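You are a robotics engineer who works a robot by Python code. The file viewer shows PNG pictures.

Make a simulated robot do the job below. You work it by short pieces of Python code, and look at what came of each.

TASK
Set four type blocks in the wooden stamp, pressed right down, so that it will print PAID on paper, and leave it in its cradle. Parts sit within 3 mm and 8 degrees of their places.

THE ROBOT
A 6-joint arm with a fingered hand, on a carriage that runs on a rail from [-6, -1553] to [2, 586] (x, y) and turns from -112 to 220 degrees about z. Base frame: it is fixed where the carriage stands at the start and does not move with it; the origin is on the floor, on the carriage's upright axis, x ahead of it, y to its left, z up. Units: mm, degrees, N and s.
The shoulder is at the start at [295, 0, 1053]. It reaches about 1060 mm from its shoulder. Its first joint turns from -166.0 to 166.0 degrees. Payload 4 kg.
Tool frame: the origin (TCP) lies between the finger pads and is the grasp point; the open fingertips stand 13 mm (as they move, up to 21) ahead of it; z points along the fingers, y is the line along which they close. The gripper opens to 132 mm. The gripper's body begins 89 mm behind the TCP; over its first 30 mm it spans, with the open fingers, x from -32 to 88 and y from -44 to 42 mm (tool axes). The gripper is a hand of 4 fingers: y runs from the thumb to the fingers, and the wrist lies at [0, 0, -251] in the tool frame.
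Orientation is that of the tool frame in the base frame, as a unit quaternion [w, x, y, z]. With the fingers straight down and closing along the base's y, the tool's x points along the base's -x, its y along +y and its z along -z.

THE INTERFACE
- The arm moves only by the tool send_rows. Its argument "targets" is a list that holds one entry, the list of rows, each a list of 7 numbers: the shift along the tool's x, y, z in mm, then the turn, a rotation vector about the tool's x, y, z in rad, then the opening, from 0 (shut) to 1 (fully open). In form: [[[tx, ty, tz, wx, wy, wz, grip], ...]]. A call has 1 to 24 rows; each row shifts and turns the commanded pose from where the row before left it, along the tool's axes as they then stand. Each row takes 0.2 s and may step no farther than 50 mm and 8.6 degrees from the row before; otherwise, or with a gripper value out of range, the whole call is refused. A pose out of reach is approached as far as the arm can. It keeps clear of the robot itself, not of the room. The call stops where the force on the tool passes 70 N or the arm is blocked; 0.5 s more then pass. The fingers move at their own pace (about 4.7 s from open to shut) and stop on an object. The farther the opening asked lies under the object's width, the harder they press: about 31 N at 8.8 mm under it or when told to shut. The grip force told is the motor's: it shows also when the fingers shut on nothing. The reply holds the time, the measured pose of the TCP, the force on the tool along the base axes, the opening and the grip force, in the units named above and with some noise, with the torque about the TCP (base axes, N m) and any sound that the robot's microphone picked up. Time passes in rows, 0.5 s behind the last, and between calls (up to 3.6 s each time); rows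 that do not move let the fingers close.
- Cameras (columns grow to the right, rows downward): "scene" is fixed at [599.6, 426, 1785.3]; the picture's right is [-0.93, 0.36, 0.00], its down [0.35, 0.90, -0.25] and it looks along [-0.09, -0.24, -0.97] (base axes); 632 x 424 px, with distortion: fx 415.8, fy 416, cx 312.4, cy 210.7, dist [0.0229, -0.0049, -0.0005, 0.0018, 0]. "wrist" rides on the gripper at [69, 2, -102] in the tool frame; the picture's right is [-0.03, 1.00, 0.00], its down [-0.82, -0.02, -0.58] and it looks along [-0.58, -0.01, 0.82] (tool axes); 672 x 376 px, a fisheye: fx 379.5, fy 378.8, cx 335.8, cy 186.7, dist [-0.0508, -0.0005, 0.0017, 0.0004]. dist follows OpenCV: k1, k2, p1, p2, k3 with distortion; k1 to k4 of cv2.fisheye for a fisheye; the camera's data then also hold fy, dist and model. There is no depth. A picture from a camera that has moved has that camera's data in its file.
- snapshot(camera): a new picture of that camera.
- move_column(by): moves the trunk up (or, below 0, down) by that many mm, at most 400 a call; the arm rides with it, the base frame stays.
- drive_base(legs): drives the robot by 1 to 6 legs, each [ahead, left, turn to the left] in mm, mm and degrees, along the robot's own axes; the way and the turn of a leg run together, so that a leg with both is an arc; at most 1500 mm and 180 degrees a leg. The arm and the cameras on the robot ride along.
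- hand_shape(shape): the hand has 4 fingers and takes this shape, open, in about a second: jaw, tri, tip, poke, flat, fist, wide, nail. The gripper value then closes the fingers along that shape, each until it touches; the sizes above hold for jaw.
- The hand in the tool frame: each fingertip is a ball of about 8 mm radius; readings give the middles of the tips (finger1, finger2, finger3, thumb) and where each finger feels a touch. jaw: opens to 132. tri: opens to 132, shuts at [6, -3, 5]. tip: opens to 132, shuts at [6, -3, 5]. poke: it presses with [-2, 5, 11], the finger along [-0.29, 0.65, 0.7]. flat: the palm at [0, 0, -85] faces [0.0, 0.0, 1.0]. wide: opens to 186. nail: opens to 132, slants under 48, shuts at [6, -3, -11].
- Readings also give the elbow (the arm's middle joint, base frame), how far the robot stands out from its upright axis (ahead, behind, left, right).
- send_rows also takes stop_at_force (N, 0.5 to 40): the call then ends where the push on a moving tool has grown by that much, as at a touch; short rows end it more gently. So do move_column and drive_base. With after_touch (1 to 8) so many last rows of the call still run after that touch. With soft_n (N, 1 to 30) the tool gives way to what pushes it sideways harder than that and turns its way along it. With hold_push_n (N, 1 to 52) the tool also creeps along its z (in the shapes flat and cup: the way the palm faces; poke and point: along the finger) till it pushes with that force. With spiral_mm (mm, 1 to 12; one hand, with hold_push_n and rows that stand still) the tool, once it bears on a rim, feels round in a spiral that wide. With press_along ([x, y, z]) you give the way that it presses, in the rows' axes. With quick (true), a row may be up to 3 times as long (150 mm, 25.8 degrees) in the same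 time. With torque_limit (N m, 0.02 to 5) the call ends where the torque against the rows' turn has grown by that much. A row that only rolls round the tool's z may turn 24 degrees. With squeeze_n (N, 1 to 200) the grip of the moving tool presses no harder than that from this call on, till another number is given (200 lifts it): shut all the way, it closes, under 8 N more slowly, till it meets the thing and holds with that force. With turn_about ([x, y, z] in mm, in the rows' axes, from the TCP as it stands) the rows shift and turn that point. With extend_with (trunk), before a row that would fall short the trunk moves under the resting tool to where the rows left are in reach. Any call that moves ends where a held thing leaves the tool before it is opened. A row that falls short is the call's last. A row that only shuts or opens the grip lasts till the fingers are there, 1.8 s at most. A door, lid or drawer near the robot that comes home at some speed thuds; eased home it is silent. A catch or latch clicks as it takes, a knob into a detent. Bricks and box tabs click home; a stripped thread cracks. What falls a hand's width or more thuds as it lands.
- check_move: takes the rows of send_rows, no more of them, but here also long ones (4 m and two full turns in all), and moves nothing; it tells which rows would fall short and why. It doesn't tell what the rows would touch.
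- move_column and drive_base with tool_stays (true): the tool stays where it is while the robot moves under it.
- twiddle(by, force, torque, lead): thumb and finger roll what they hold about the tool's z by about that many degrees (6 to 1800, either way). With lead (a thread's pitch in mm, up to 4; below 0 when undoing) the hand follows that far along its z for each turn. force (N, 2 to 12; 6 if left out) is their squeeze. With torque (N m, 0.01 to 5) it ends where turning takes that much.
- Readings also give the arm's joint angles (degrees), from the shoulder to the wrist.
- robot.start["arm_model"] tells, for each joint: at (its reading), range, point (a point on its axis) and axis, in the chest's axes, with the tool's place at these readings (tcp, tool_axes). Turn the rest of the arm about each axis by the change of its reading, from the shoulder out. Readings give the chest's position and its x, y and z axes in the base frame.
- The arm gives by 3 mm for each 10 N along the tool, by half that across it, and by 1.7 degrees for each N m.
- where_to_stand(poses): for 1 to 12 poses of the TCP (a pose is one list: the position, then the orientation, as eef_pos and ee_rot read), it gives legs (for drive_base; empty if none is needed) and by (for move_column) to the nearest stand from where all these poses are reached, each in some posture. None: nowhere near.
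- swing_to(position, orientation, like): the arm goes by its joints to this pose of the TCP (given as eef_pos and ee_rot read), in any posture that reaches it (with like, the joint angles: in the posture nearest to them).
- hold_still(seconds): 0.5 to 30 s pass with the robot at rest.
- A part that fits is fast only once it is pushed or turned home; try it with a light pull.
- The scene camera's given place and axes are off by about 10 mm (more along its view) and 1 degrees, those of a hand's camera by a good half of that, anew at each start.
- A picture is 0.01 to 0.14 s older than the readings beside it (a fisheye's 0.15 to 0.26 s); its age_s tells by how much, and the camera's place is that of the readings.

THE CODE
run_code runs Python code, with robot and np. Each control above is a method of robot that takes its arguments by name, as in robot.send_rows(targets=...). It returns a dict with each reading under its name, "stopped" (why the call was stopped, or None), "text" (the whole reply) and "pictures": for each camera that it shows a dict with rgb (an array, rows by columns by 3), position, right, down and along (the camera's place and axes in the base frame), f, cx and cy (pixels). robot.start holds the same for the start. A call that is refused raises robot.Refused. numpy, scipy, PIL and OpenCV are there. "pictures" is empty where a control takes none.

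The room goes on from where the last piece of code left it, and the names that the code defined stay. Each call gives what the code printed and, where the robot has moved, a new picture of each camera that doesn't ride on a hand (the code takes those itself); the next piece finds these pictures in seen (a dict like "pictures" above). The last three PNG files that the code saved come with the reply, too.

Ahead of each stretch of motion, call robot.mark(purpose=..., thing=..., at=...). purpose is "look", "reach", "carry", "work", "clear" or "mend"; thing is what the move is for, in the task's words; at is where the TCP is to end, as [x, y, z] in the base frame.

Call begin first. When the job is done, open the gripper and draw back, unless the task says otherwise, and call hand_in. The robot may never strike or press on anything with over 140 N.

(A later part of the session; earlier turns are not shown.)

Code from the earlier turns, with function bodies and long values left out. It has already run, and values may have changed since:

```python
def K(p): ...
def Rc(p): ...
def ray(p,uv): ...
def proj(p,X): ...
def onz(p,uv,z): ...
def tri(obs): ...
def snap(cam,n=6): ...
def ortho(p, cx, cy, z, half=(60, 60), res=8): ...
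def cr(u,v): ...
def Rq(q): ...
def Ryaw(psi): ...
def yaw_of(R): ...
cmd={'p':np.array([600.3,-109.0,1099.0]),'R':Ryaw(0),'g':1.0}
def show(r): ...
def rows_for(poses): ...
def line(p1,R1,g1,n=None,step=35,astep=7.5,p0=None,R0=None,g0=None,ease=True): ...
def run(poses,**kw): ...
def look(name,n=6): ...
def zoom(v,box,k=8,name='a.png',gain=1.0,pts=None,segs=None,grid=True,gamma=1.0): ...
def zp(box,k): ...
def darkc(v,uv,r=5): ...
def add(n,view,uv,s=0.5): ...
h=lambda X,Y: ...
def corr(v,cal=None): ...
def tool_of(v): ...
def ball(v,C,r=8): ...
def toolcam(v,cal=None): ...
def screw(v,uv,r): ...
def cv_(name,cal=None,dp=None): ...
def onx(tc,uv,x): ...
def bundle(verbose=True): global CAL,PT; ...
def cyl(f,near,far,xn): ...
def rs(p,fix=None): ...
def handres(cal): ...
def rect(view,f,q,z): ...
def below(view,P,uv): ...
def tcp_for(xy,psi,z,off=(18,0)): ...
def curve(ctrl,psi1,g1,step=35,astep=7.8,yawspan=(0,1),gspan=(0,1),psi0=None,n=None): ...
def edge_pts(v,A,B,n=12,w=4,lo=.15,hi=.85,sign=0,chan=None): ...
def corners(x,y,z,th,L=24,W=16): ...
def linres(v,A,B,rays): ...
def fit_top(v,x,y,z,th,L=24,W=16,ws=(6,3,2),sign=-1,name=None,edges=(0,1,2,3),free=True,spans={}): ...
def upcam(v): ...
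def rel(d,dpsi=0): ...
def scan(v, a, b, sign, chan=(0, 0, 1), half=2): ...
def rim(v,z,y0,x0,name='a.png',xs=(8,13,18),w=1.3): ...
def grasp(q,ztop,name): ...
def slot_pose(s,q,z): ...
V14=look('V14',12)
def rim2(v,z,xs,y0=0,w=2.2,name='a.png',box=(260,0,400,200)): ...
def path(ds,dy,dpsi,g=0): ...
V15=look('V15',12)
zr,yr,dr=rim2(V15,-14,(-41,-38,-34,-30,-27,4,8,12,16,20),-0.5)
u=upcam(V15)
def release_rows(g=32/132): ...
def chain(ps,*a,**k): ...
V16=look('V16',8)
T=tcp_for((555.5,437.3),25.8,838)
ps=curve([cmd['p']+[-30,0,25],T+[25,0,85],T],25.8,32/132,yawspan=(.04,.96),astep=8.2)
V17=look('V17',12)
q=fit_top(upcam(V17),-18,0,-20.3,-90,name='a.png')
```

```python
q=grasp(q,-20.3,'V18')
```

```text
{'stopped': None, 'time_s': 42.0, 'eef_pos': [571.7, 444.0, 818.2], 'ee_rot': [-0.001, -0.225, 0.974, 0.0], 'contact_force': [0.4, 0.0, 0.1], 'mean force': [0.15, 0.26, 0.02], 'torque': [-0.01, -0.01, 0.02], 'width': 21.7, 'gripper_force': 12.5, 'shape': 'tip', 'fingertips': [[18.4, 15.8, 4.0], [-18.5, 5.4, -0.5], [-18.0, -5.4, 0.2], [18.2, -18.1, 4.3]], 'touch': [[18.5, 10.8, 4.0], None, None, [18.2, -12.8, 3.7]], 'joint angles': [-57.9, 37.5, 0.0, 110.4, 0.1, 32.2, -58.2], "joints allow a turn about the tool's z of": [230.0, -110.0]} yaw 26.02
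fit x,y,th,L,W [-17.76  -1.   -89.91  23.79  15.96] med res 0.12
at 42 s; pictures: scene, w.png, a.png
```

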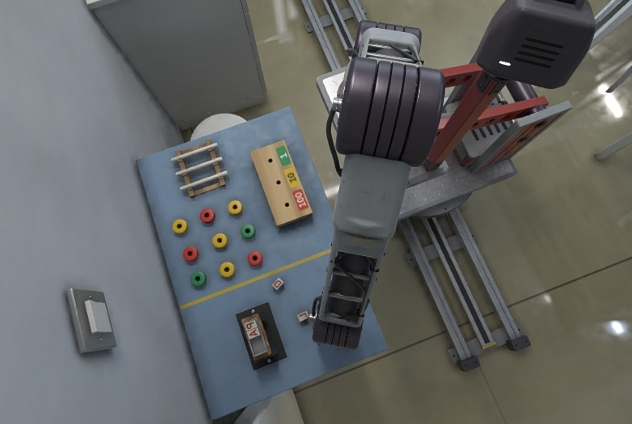

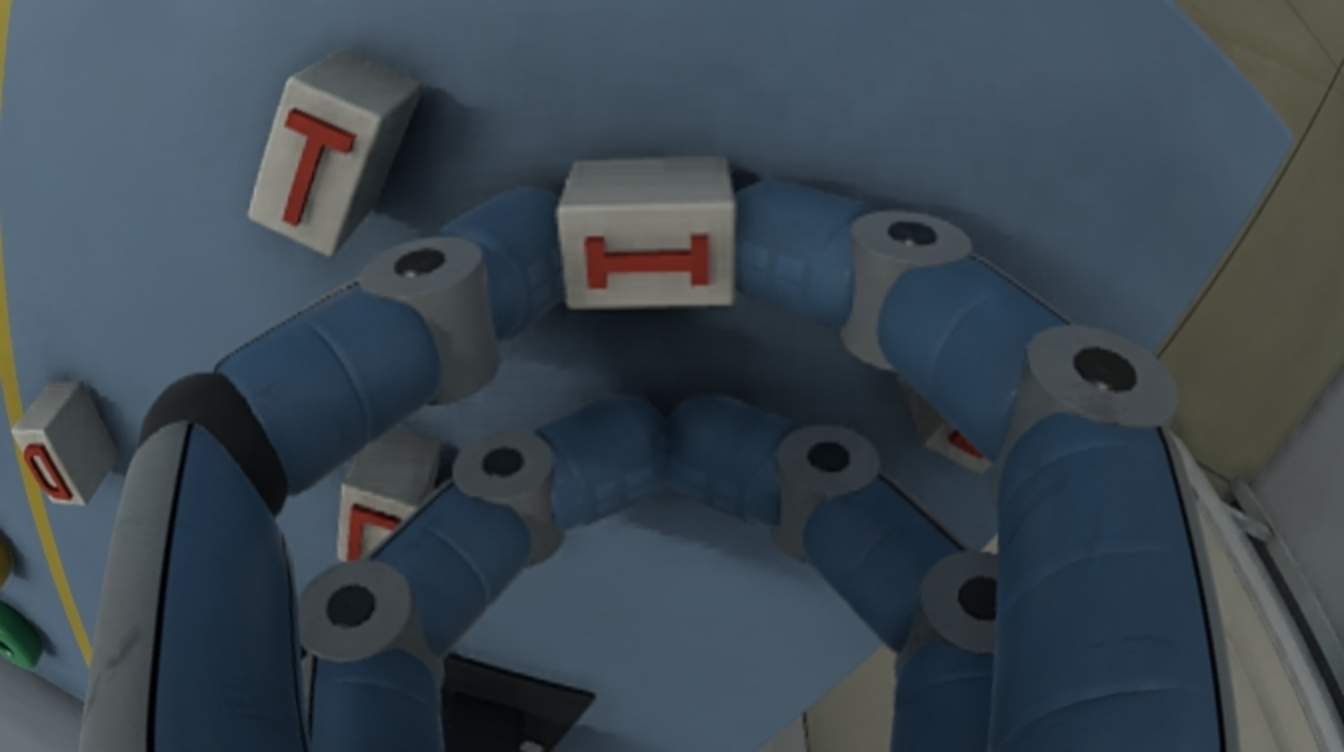

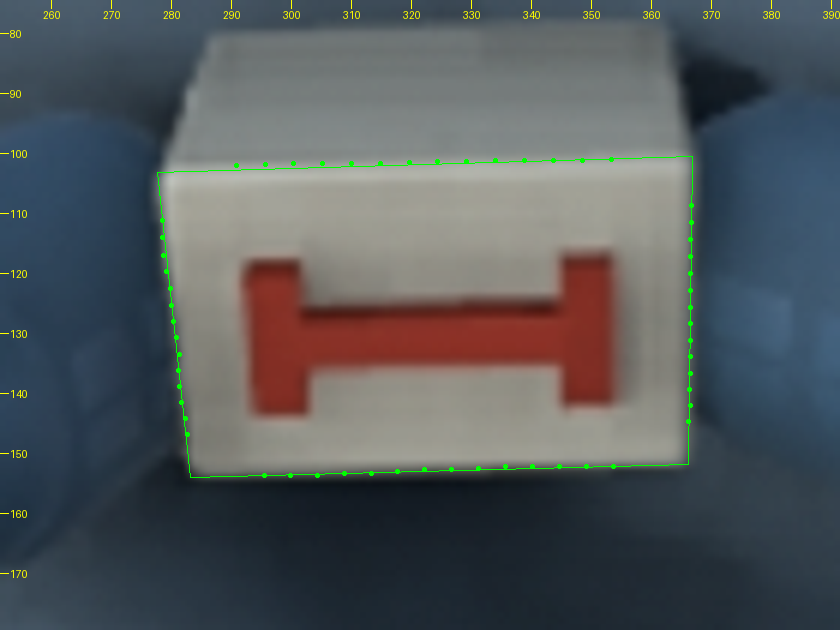

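```python
O=np.array([735.5,382.7])
T,psi=slot_pose(44.5,[q[0],-0.8,q[2]],911)
ps=curve([cmd['p']+[0,0,115],[670,448,960],T+[0,5,45],T],psi,0,yawspan=(.1,.9),step=32,astep=8.2)
robot.mark(purpose='carry',thing='type block I',at=[float(T[0]),float(T[1]-4),902])
r=run(ps+[ps[-1]]*2)
V19=look('V19',12); print(T,tool_of(V19)[0]); u=upcam(V19)
q=fit_top(u,-17.8,-0.8,0.1,-90,ws=(4,3,2))
zr,yr,dr=rim2(V19,-22,(-48,-44,-40,-36,-32,-28,-1,1,3),-1)
qq=fit_top(u,-37,yr,zr+10.3,-90,ws=(5,3,2),name='b.png')
```

```text
{'stopped': None, 'time_s': 44.9, 'eef_pos': [737.1, 442.4, 912.0], 'ee_rot': [-0.001, -0.704, 0.711, 0.001], 'contact_force': [-0.4, 0.3, -0.8], 'mean force': [0.06, 0.06, -0.26], 'torque': [0.01, 0.02, -0.01], 'width': 21.7, 'gripper_force': 12.1, 'shape': 'tip', 'fingertips': [[18.4, 15.8, 4.0], [-18.5, 5.4, -0.5], [-18.0, -5.4, 0.2], [18.2, -18.1, 4.3]], 'touch': [[17.9, 11.0, 3.9], None, None, [17.7, -13.5, 4.3]], 'joint angles': [-45.0, 39.5, 0.0, 87.1, 0.2, 53.4, -134.5], "joints allow a turn about the tool's z of": [300.0, -30.0]} yaw 89.43
[735.22 444.97 911.  ] [736.84 443.8  910.51]
fit x,y,th,L,W [-17.65  -0.92 -89.83  23.88  16.01] med res 0.12
[[-48.   -44.   -40.   -36.   -32.   -28.    -1.     1.     3.  ]
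 [  0.58   0.59   0.59   0.62   0.64   0.57  -0.01   0.23   0.66]
 [ 30.87  30.92  30.77  30.81  30.76  30.77  30.44  30.42  30.47]]
rim z -21.92  Y at pinch 0.45  dir -0.38
fit x,y,th,L,W [-35.94   0.88 -89.19  24.02  15.77] med res 0.18
at 45 s; pictures: scene, w.png, a.png, b.png
```

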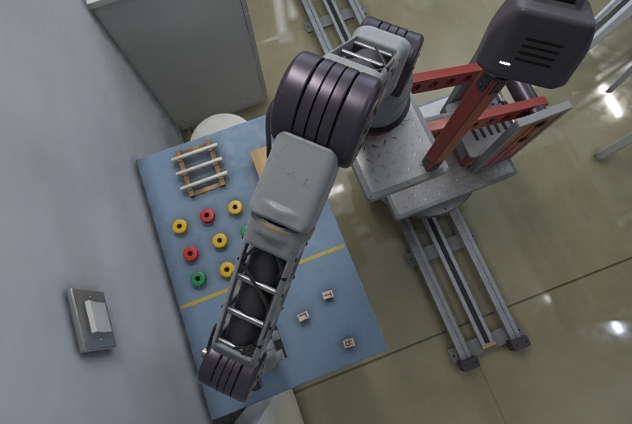

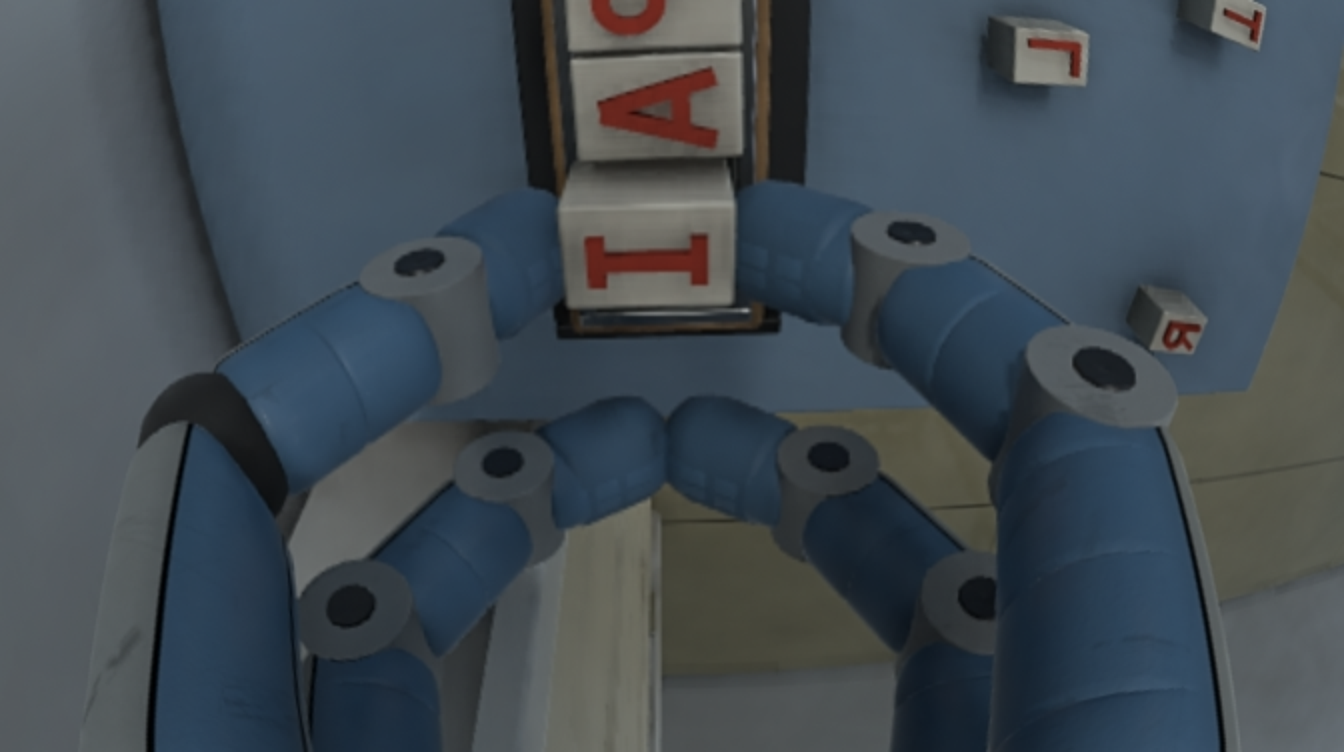

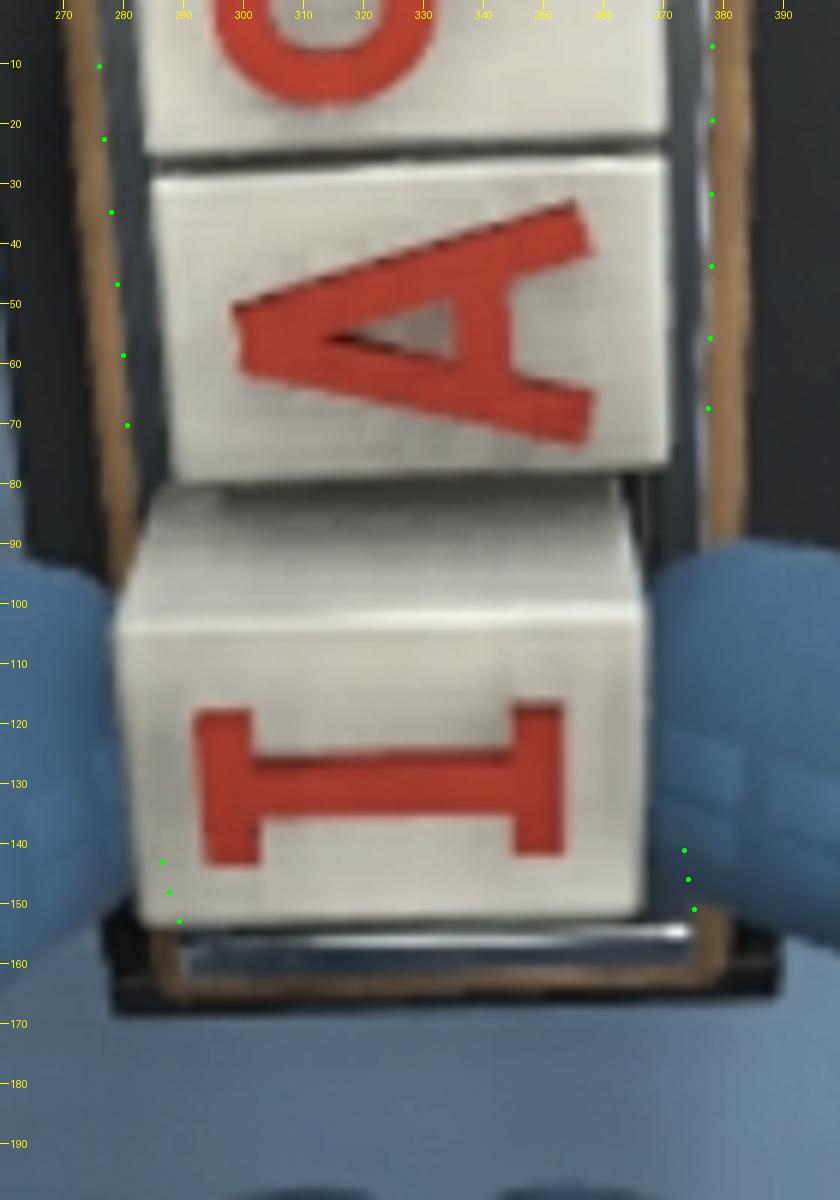

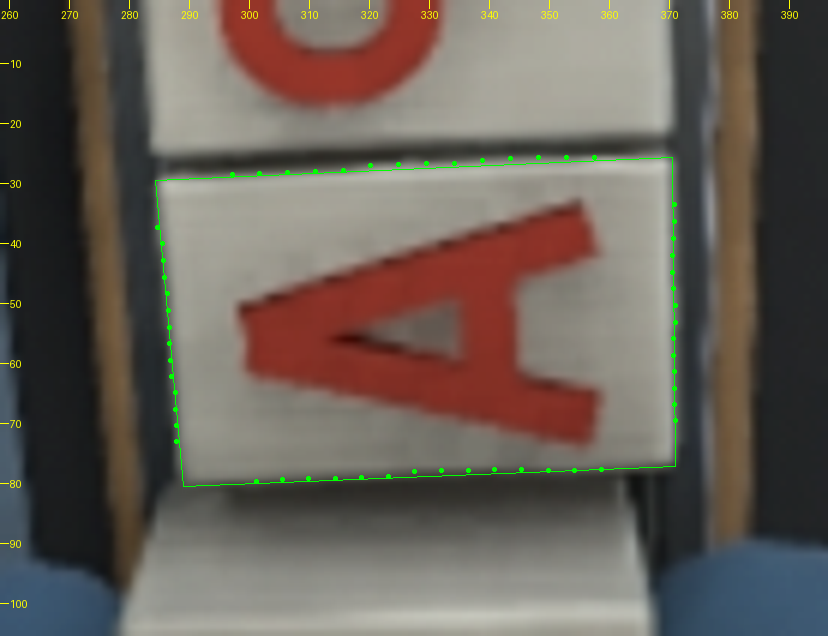

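```python
ps=path([(-.5,-1.4),(-.9,-2.8),(-.9,-2.8)],1.2,0)
r=run(ps)
V20=look('V20',12); print(cmd['p'],tool_of(V20)[0]); u=upcam(V20)
q=fit_top(u,-17.8,-0.8,0.1,-90,ws=(4,3,2))
zr,yr,dr=rim2(V20,-19,(-48,-45,-42,-39,-36,-33,-30,-27),-0.7)
qq=fit_top(u,-35.5,yr,zr+10.3,-90,ws=(4,3,2))
```

```text
{'stopped': None, 'time_s': 45.7, 'eef_pos': [735.8, 443.4, 908.4], 'ee_rot': [0.0, -0.704, 0.711, 0.001], 'contact_force': [-0.2, 1.3, 0.3], 'torque': [0.02, 0.0, -0.03], 'width': 21.7, 'gripper_force': 11.6, 'shape': 'tip', 'fingertips': [[18.4, 15.8, 4.0], [-18.5, 5.4, -0.5], [-18.0, -5.4, 0.2], [18.2, -18.1, 4.3]], 'touch': [[18.4, 11.7, 4.3], None, None, [18.3, -12.6, 4.2]], 'joint angles': [-45.1, 39.6, 0.0, 87.6, 0.1, 52.9, -134.4], "joints allow a turn about the tool's z of": [300.0, -30.0]} yaw 89.43
[734.01 444.08 908.2 ] [734.19 443.83 907.8 ]
fit x,y,th,L,W [-17.66  -0.92 -89.84  23.9   15.99] med res 0.13
[[-48.   -45.   -42.   -39.   -36.   -33.   -30.   -27.  ]
 [ -1.82  -1.76  -1.75  -1.75  -1.89  -1.79  -1.76  -1.76]
 [ 30.82  30.8   30.85  30.89  30.66  30.77  30.75  30.92]]
rim z -19.46  Y at pinch -1.77  dir 0.03
fit x,y,th,L,W [-35.41  -1.62 -89.45  24.03  15.75] med res 0.10
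at 46 s; pictures: scene, w.png, a.png
```

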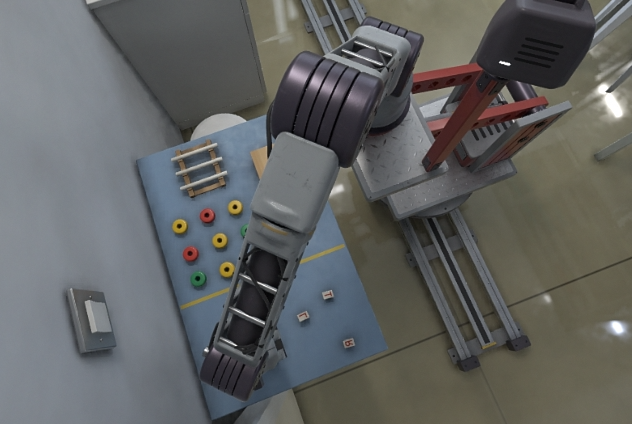

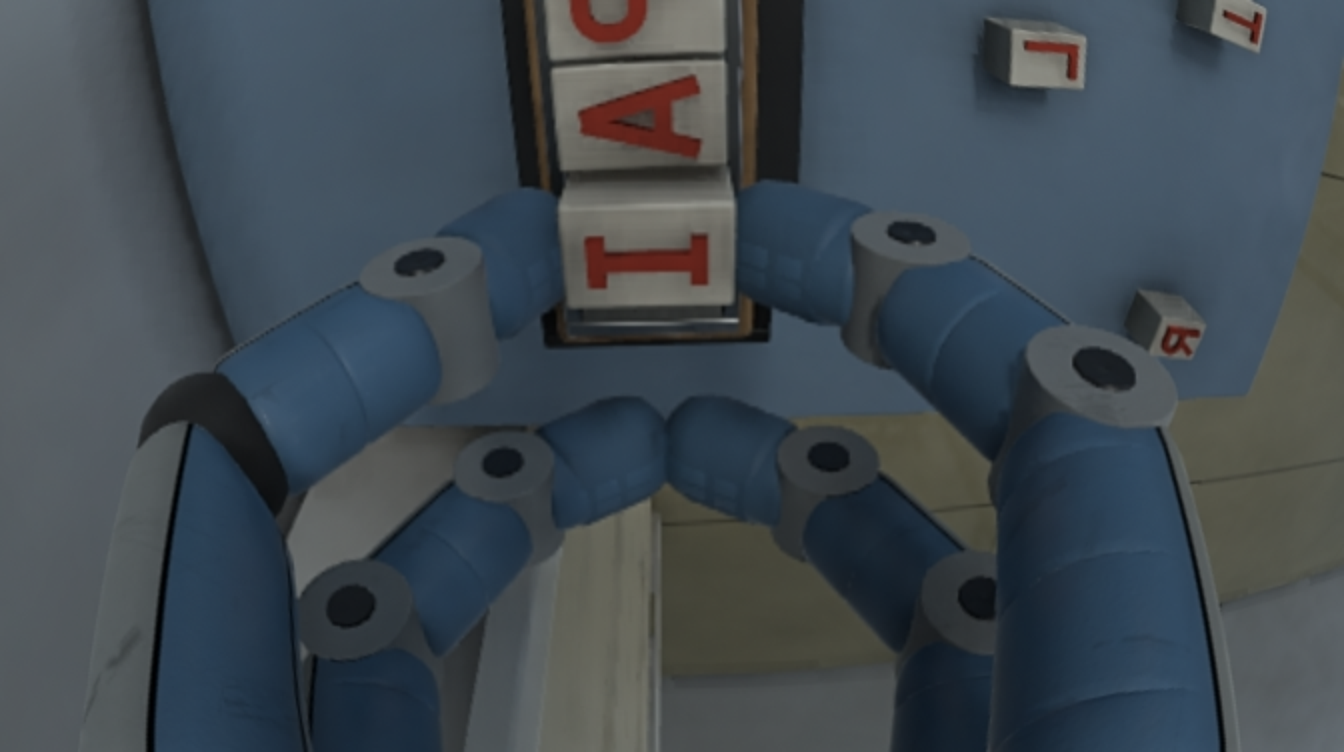

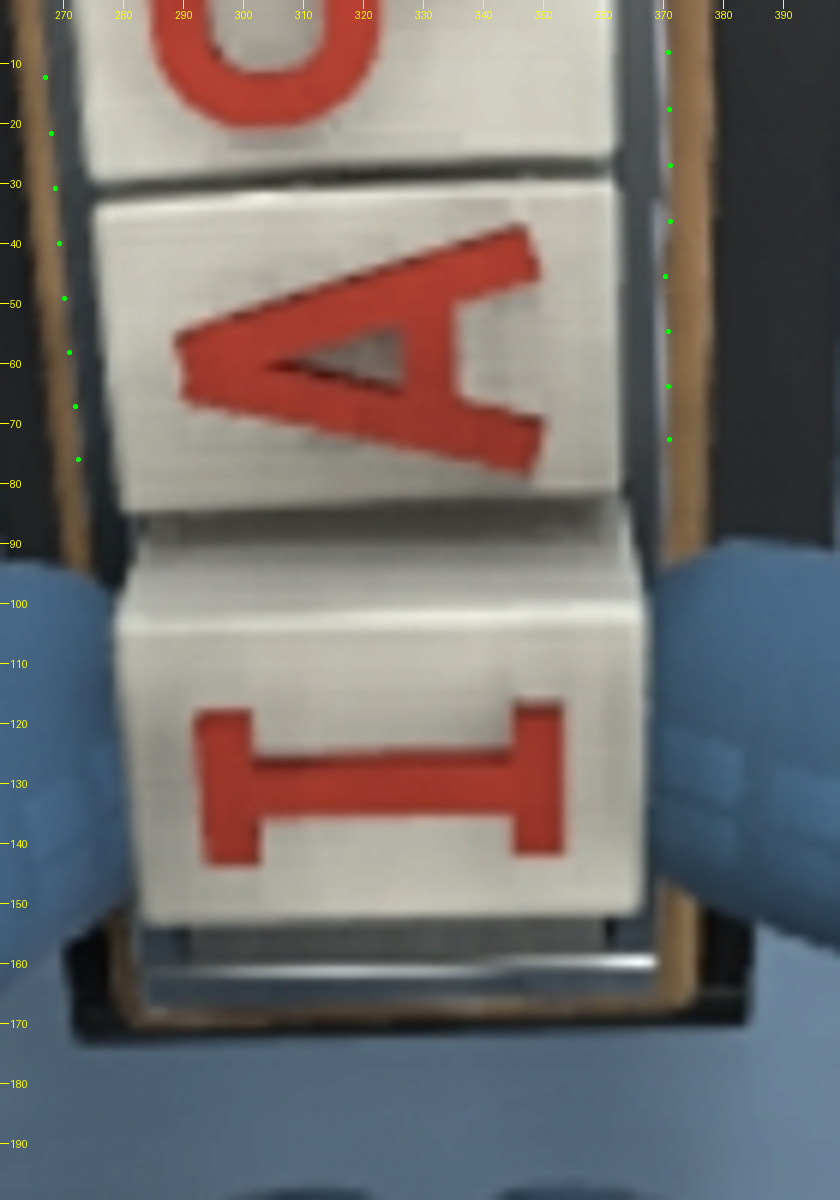

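```python
ps=path([(-.2,-.3),(-.4,-1.2),(-.6,-2.7),(-.8,-4.2),(-1.4,-5.3),(-2.4,-5.4),(-3.4,-5.4),(-3.4,-5.4)],-0.95,-0.1)
r=run(ps,stop_at_force=5)
V21=look('V21',12); print(cmd['p'],tool_of(V21)[0]); u=upcam(V21)
q=fit_top(u,-17.8,-0.8,0.1,-90,ws=(4,3,2))
zr,yr,dr=rim2(V21,-14,(-48,-45,-42,-39,-36,-33,-30,-27),-0.9)
qq=fit_top(u,-33.7,yr,zr+10.3,-90,ws=(3,2,2))
```

```text
{'stopped': None, 'time_s': 47.5, 'eef_pos': [736.5, 440.6, 903.3], 'ee_rot': [0.0, -0.704, 0.711, 0.001], 'contact_force': [-0.4, 0.6, 0.1], 'torque': [-0.01, 0.01, 0.06], 'width': 21.4, 'gripper_force': 12.4, 'shape': 'tip', 'fingertips': [[18.4, 15.8, 4.0], [-18.5, 5.4, -0.5], [-18.0, -5.4, 0.2], [17.4, -18.5, 3.9]], 'touch': [[18.4, 10.2, 5.1], None, None, [17.8, -13.5, 4.5]], 'joint angles': [-44.9, 39.8, 0.0, 88.0, 0.2, 52.3, -134.6], "joints allow a turn about the tool's z of": [300.0, -30.0]} yaw 89.43
[734.96 440.67 902.8 ] [735.75 441.08 903.63]
fit x,y,th,L,W [-17.66  -0.98 -90.21  23.87  15.94] med res 0.11
[[-48.   -45.   -42.   -39.   -36.   -33.   -30.   -27.  ]
 [ -0.71  -0.79  -0.73  -0.7   -0.71  -0.78  -0.72  -0.7 ]
 [ 30.9   30.77  30.81  30.91  30.86  30.7   30.8   30.81]]
rim z -14.45  Y at pinch -0.71  dir 0.05
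fit x,y,th,L,W [-34.27  -0.45 -89.22  24.13  15.51] med res 0.19
at 48 s; pictures: scene, w.png, a.png
```

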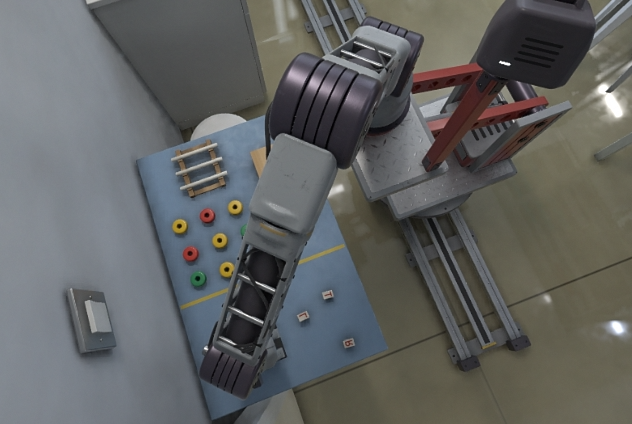

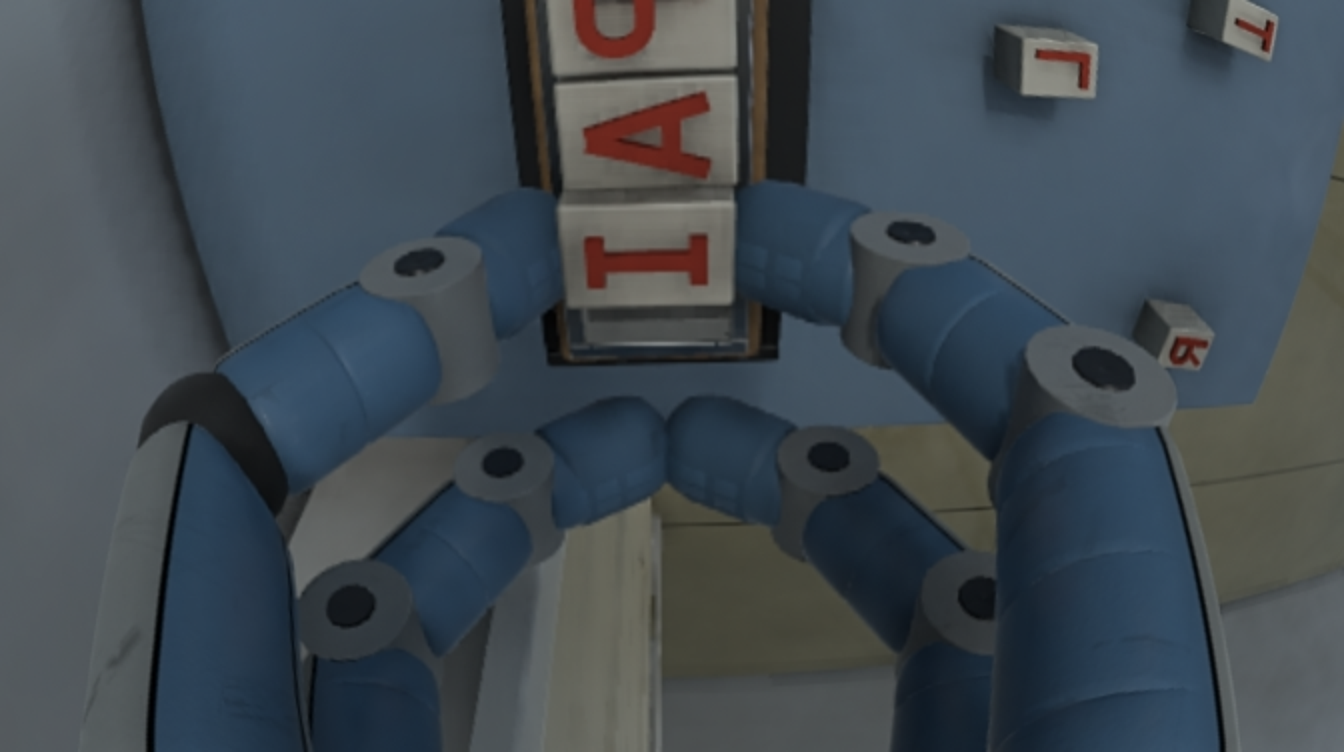

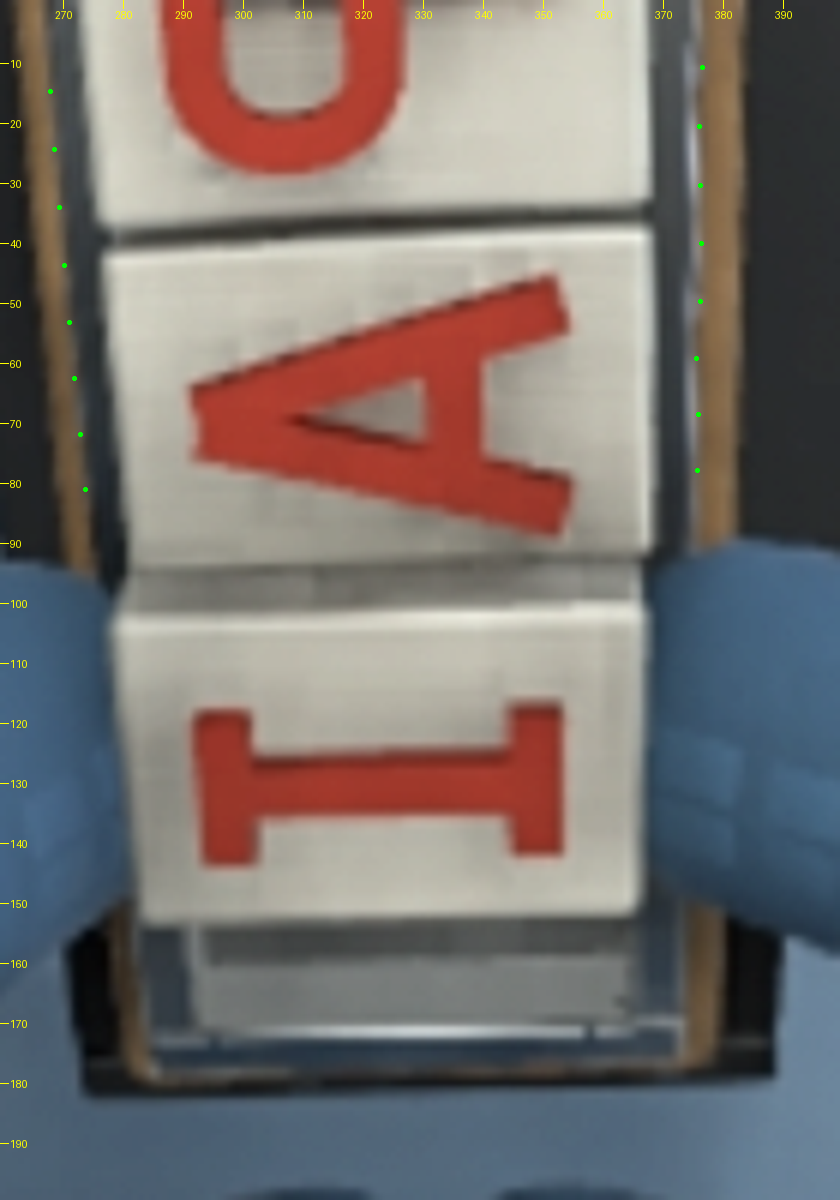

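```python
for v,z,rin,rout,rc,g1,g2 in((V19,-21.92,156.2,161.8,167.7,23.6,26.9),(V20,-19.46,161.2,166.6,172.3,27.7,31),(V21,-14.45,171.4,177,181,35.4,38.5)):
    u_=upcam(v); print([round(onz(u_,(330,r_),z)[0],2) for r_ in(rin,rout)],'cradle',onz(u_,(330,rc),z-15)[0].round(2),'gap',[round(onz(u_,(325,r_),z+10.3)[0],2) for r_ in(g1,g2)])
```

```text
[np.float64(4.84), np.float64(7.19)] cradle 19.35 gap [np.float64(-44.81), np.float64(-43.83)]
[np.float64(5.41), np.float64(7.67)] cradle 19.99 gap [np.float64(-44.08), np.float64(-43.12)]
[np.float64(6.42), np.float64(8.73)] cradle 20.81 gap [np.float64(-42.95), np.float64(-42.08)]
at 48 s; pictures: none, as the robot has not moved
```

```python
robot.mark(purpose='work',thing='type block I',at=[735,438.5,902.5])
ps=path([(-.8,-.2),(-1.6,-.4),(-2.2,-.4),(-2.2,-.4)],0.1,0)
r=run(ps,stop_at_force=4)
V22=look('V22',12); print(cmd['p'],tool_of(V22)[0]); u=upcam(V22)
q=fit_top(u,-17.8,-0.8,0.1,-90,ws=(4,3,2))
zr,yr,dr=rim2(V22,-14,(-48,-45,-42,-39,-36,-33,-30,-27),-0.9)
qq=fit_top(u,-33.7,yr,zr+10.3,-90,ws=(3,2,2))
```

```text
{'stopped': None, 'time_s': 48.5, 'eef_pos': [735.6, 439.9, 901.6], 'ee_rot': [0.0, -0.704, 0.711, 0.001], 'contact_force': [0.4, 2.6, 0.3], 'torque': [0.04, -0.03, 0.0], 'width': 20.7, 'gripper_force': 11.9, 'shape': 'tip', 'fingertips': [[18.4, 15.8, 4.0], [-18.5, 5.4, -0.5], [-18.0, -5.4, 0.2], [17.5, -17.6, 3.9]], 'touch': [[18.3, 11.3, 4.1], None, None, [18.4, -13.2, 3.9]], 'joint angles': [-44.8, 39.6, 0.0, 88.5, 0.2, 51.9, -134.7], "joints allow a turn about the tool's z of": [300.0, -30.0]} yaw 89.43
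[734.83 438.47 902.4 ] [734.77 440.17 902.2 ]
fit x,y,th,L,W [-16.79  -1.02 -89.4   23.92  16.15] med res 0.10
[[-48.   -45.   -42.   -39.   -36.   -33.   -30.   -27.  ]
 [ -1.52  -1.52  -1.55  -1.53  -1.51  -1.46  -1.46  -1.48]
 [ 30.83  30.84  30.74  30.69  30.73  30.86  30.88  30.8 ]]
rim z -13.22  Y at pinch -1.44  dir 0.20
fit x,y,th,L,W [-34.12  -1.94 -89.72  24.05  15.63] med res 0.10
at 49 s; pictures: scene, w.png, a.png
```

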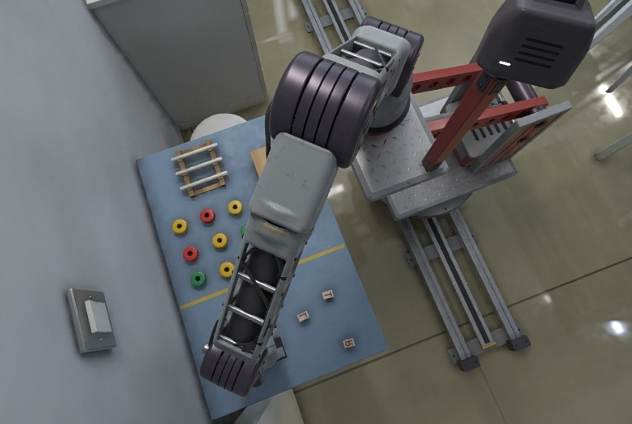

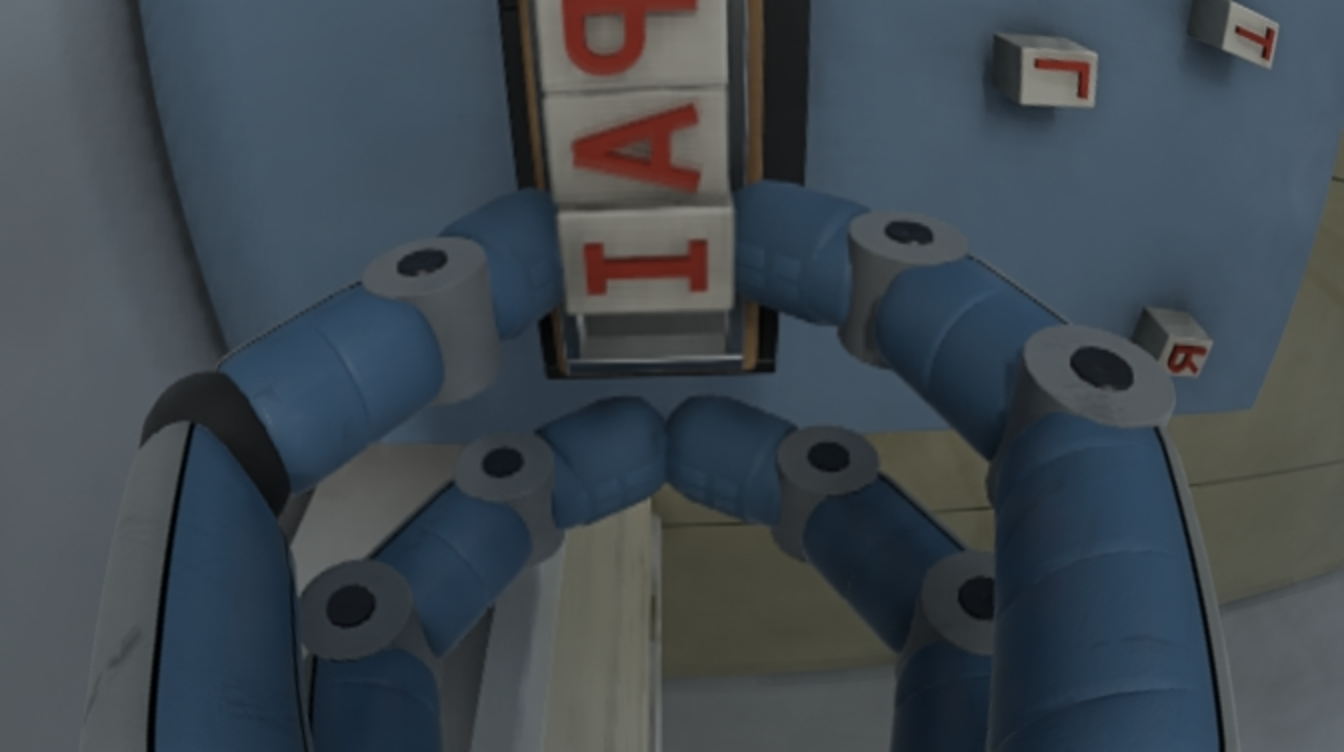

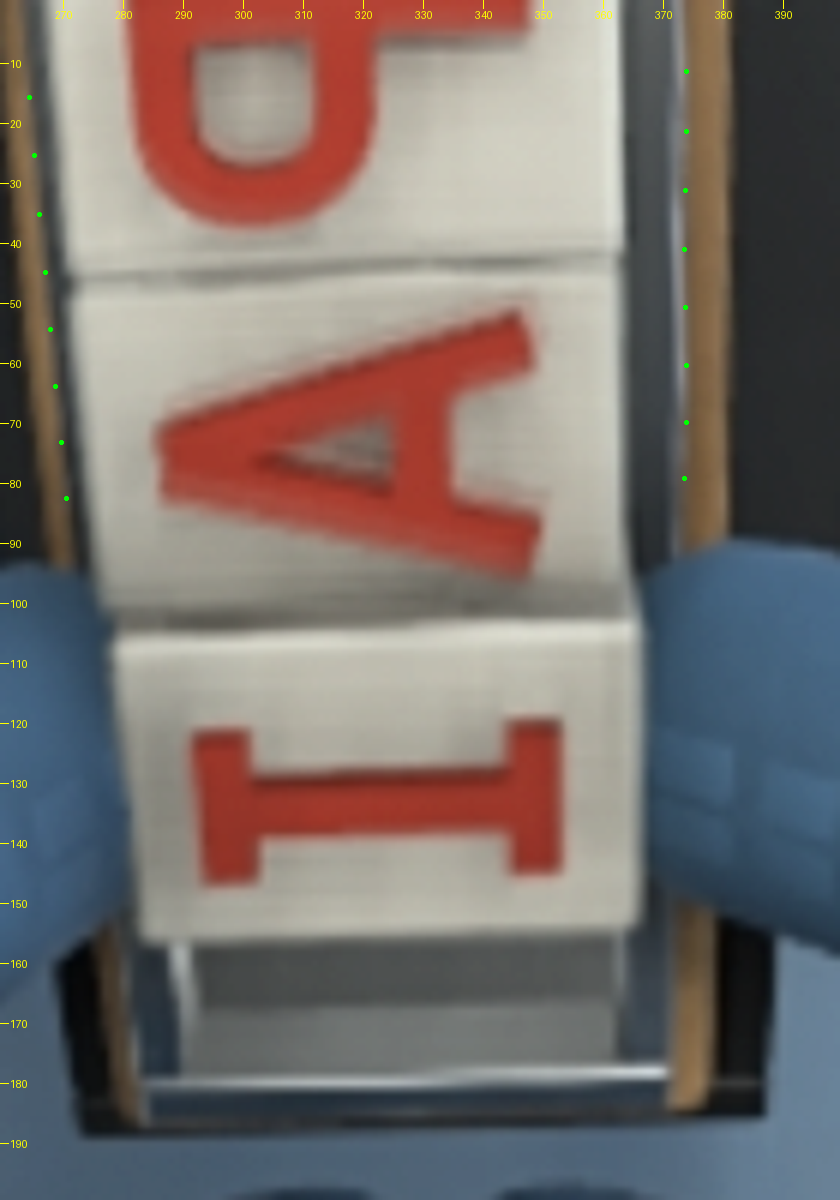

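```python
p0=cmd['p'].copy(); R_=cmd['R']; g=32/132
ps=[(p0+[0.3,0.9,0],R_,0),(p0+[0.3,1,0],R_,26/132),(p0+[0.3,1,0],R_,g),(p0+[0.3,1,1],R_,g),(p0+[0.3,1,7],R_,g),(p0+[0.3,1,18],R_,g)]
robot.mark(purpose='clear',thing='type block I',at=[float(x) for x in ps[-1][0]])
r=run(ps)
V23=look('V23',8); zoom(V23,(260,0,400,200),5,'b.png',1.6)
T=tcp_for((661.2,319),-63,838)
ps=curve([cmd['p']+[-8,-20,28],T+[0,-5,135],T],-63,g,yawspan=(.03,.8),astep=8.3)
for p_ in ps: print(p_[0],round(yaw_of(p_[1]),1))
```

```text
{'stopped': None, 'time_s': 50.7, 'eef_pos': [735.6, 439.3, 920.3], 'ee_rot': [0.0, -0.704, 0.711, 0.001], 'contact_force': [-0.1, 0.0, 0.7], 'torque': [0.0, -0.01, -0.04], 'width': 33.0, 'gripper_force': 0.1, 'shape': 'tip', 'fingertips': [[17.2, 23.4, 4.6], [-18.1, 24.3, 4.9], [-17.8, -23.3, 5.2], [17.9, -24.2, 5.6]], 'joint angles': [-44.8, 38.4, 0.0, 87.7, 0.1, 53.9, -134.6], "joints allow a turn about the tool's z of": [300.0, -30.0]} yaw 89.43
[730.99 429.85 929.08] 85.5
[726.34 419.55 934.53] 77.2
[722.07 410.27 937.94] 68.9
[718.11 401.73 940.15] 60.7
[714.37 393.73 941.53] 52.4
[710.79 386.13 942.23] 44.1
[707.33 378.81 942.35] 35.9
[703.97 371.73 941.92] 27.6
[700.68 364.82 940.93] 19.3
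[697.44 358.05 939.38] 11.1
[694.24 351.41 937.2 ] 2.8
[691.1  344.91 934.33] -5.4
[688.   338.54 930.69] -13.7
[684.97 332.36 926.15] -22.0
[682.04 326.41 920.57] -30.2
[679.23 320.78 913.77] -38.5
[676.58 315.54 905.48] -46.8
[674.14 310.81 895.23] -55.0
[671.81 306.47 881.02] -63.0
[669.61 302.92 852.62] -63.0
[669.37 302.96 838.  ] -63.0
at 51 s; pictures: scene, w.png, b.png
```

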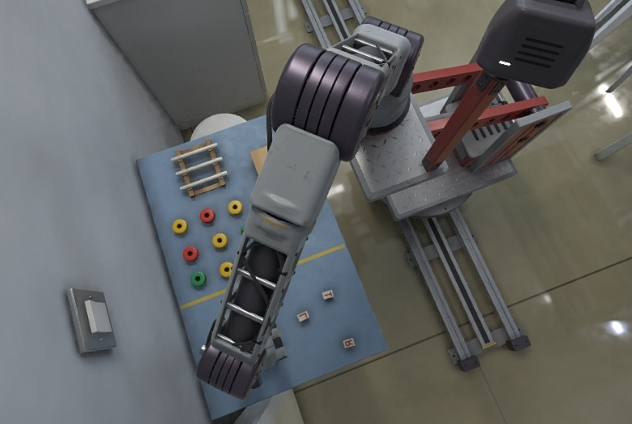

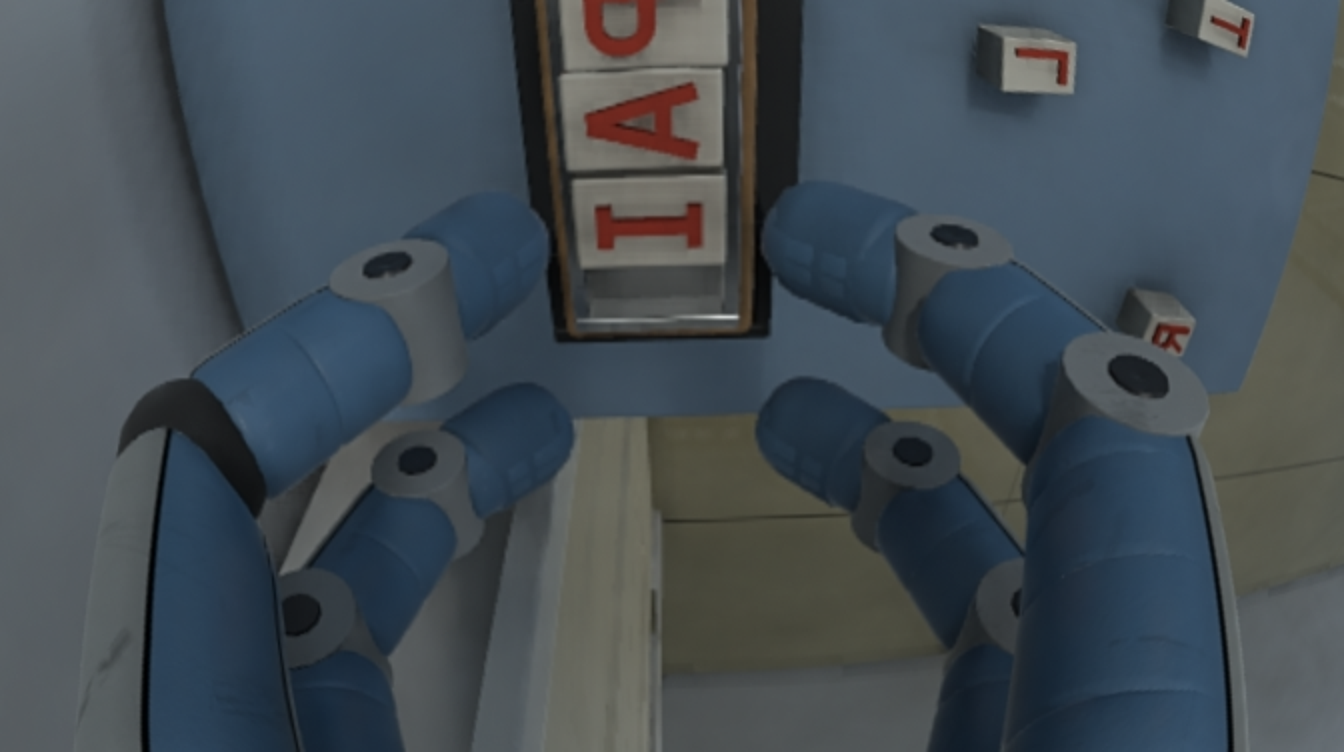

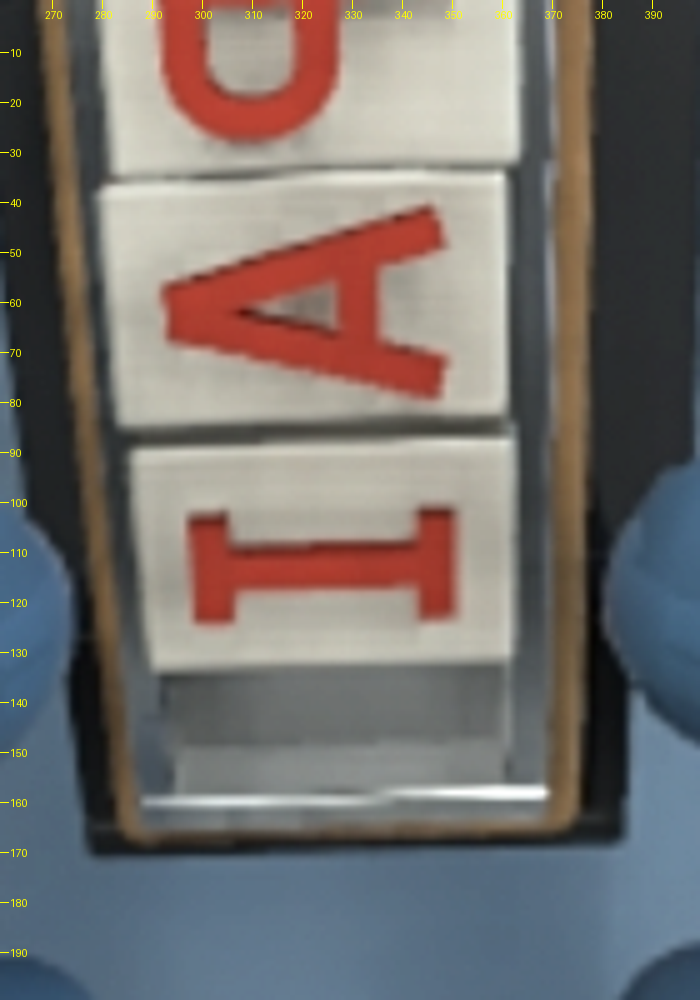

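```python
zr,yr,dr=rim2(V23,-26,(-45,-42,-39,-36,-33,-30,-27,-15,-5,2),-1.2,name='c.png'); u=upcam(V23)
qi=fit_top(u,-15.5,yr,zr+10.3,-90,ws=(3,2,2)); qa=fit_top(u,-33,yr,zr+10.3,-90,ws=(3,2,2)); print('far wall',[onz(u,(330,r_),zr)[0] for r_ in(158.5,164)])
robot.mark(purpose='reach',thing='type block D',at=[float(T[0]),float(T[1]),818])
r=run(ps+[ps[-1]]*2)
V24=look('V24',12); print(T,tool_of(V24)[0])
q=fit_top(upcam(V24),-18,0,-20.3,-90,name='a.png')
```

```text
[[-45.   -42.   -39.   -36.   -33.   -30.   -27.   -15.    -5.     2.  ]
 [ -1.19  -1.16  -1.14  -1.29  -1.25  -1.22  -1.17  -1.25  -1.14  -1.16]
 [ 30.85  30.9   30.85  30.61  30.73  30.78  30.79  30.68  30.83  30.81]]
rim z -26.45  Y at pinch -1.19  dir 0.04
fit x,y,th,L,W [-15.58  -1.09 -89.96  24.05  15.6 ] med res 0.11
fit x,y,th,L,W [-32.74  -1.66 -89.53  24.03  15.68] med res 0.11
far wall [np.float64(8.555157230701795), np.float64(10.972375816535887)]
{'stopped': None, 'time_s': 55.3, 'eef_pos': [669.6, 302.2, 837.6], 'ee_rot': [0.001, 0.524, 0.852, 0.0], 'contact_force': [0.4, 0.1, 0.3], 'mean force': [-0.05, 0.03, -0.46], 'torque': [0.03, -0.03, 0.03], 'width': 32.7, 'gripper_force': 0.1, 'shape': 'tip', 'fingertips': [[17.2, 23.4, 4.6], [-18.1, 24.3, 4.9], [-17.8, -23.3, 5.2], [17.9, -24.2, 5.6]], 'joint angles': [-39.0, 31.6, 0.0, 118.0, -0.2, 30.2, 12.3], "joints allow a turn about the tool's z of": [160.0, -180.0]} yaw -63.19
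[669.37 302.96 838.  ] [669.56 304.1  838.35]
fit x,y,th,L,W [-16.96  -0.27 -90.21  23.81  16.08] med res 0.25
at 55 s; pictures: scene, c.png, w.png, a.png
```

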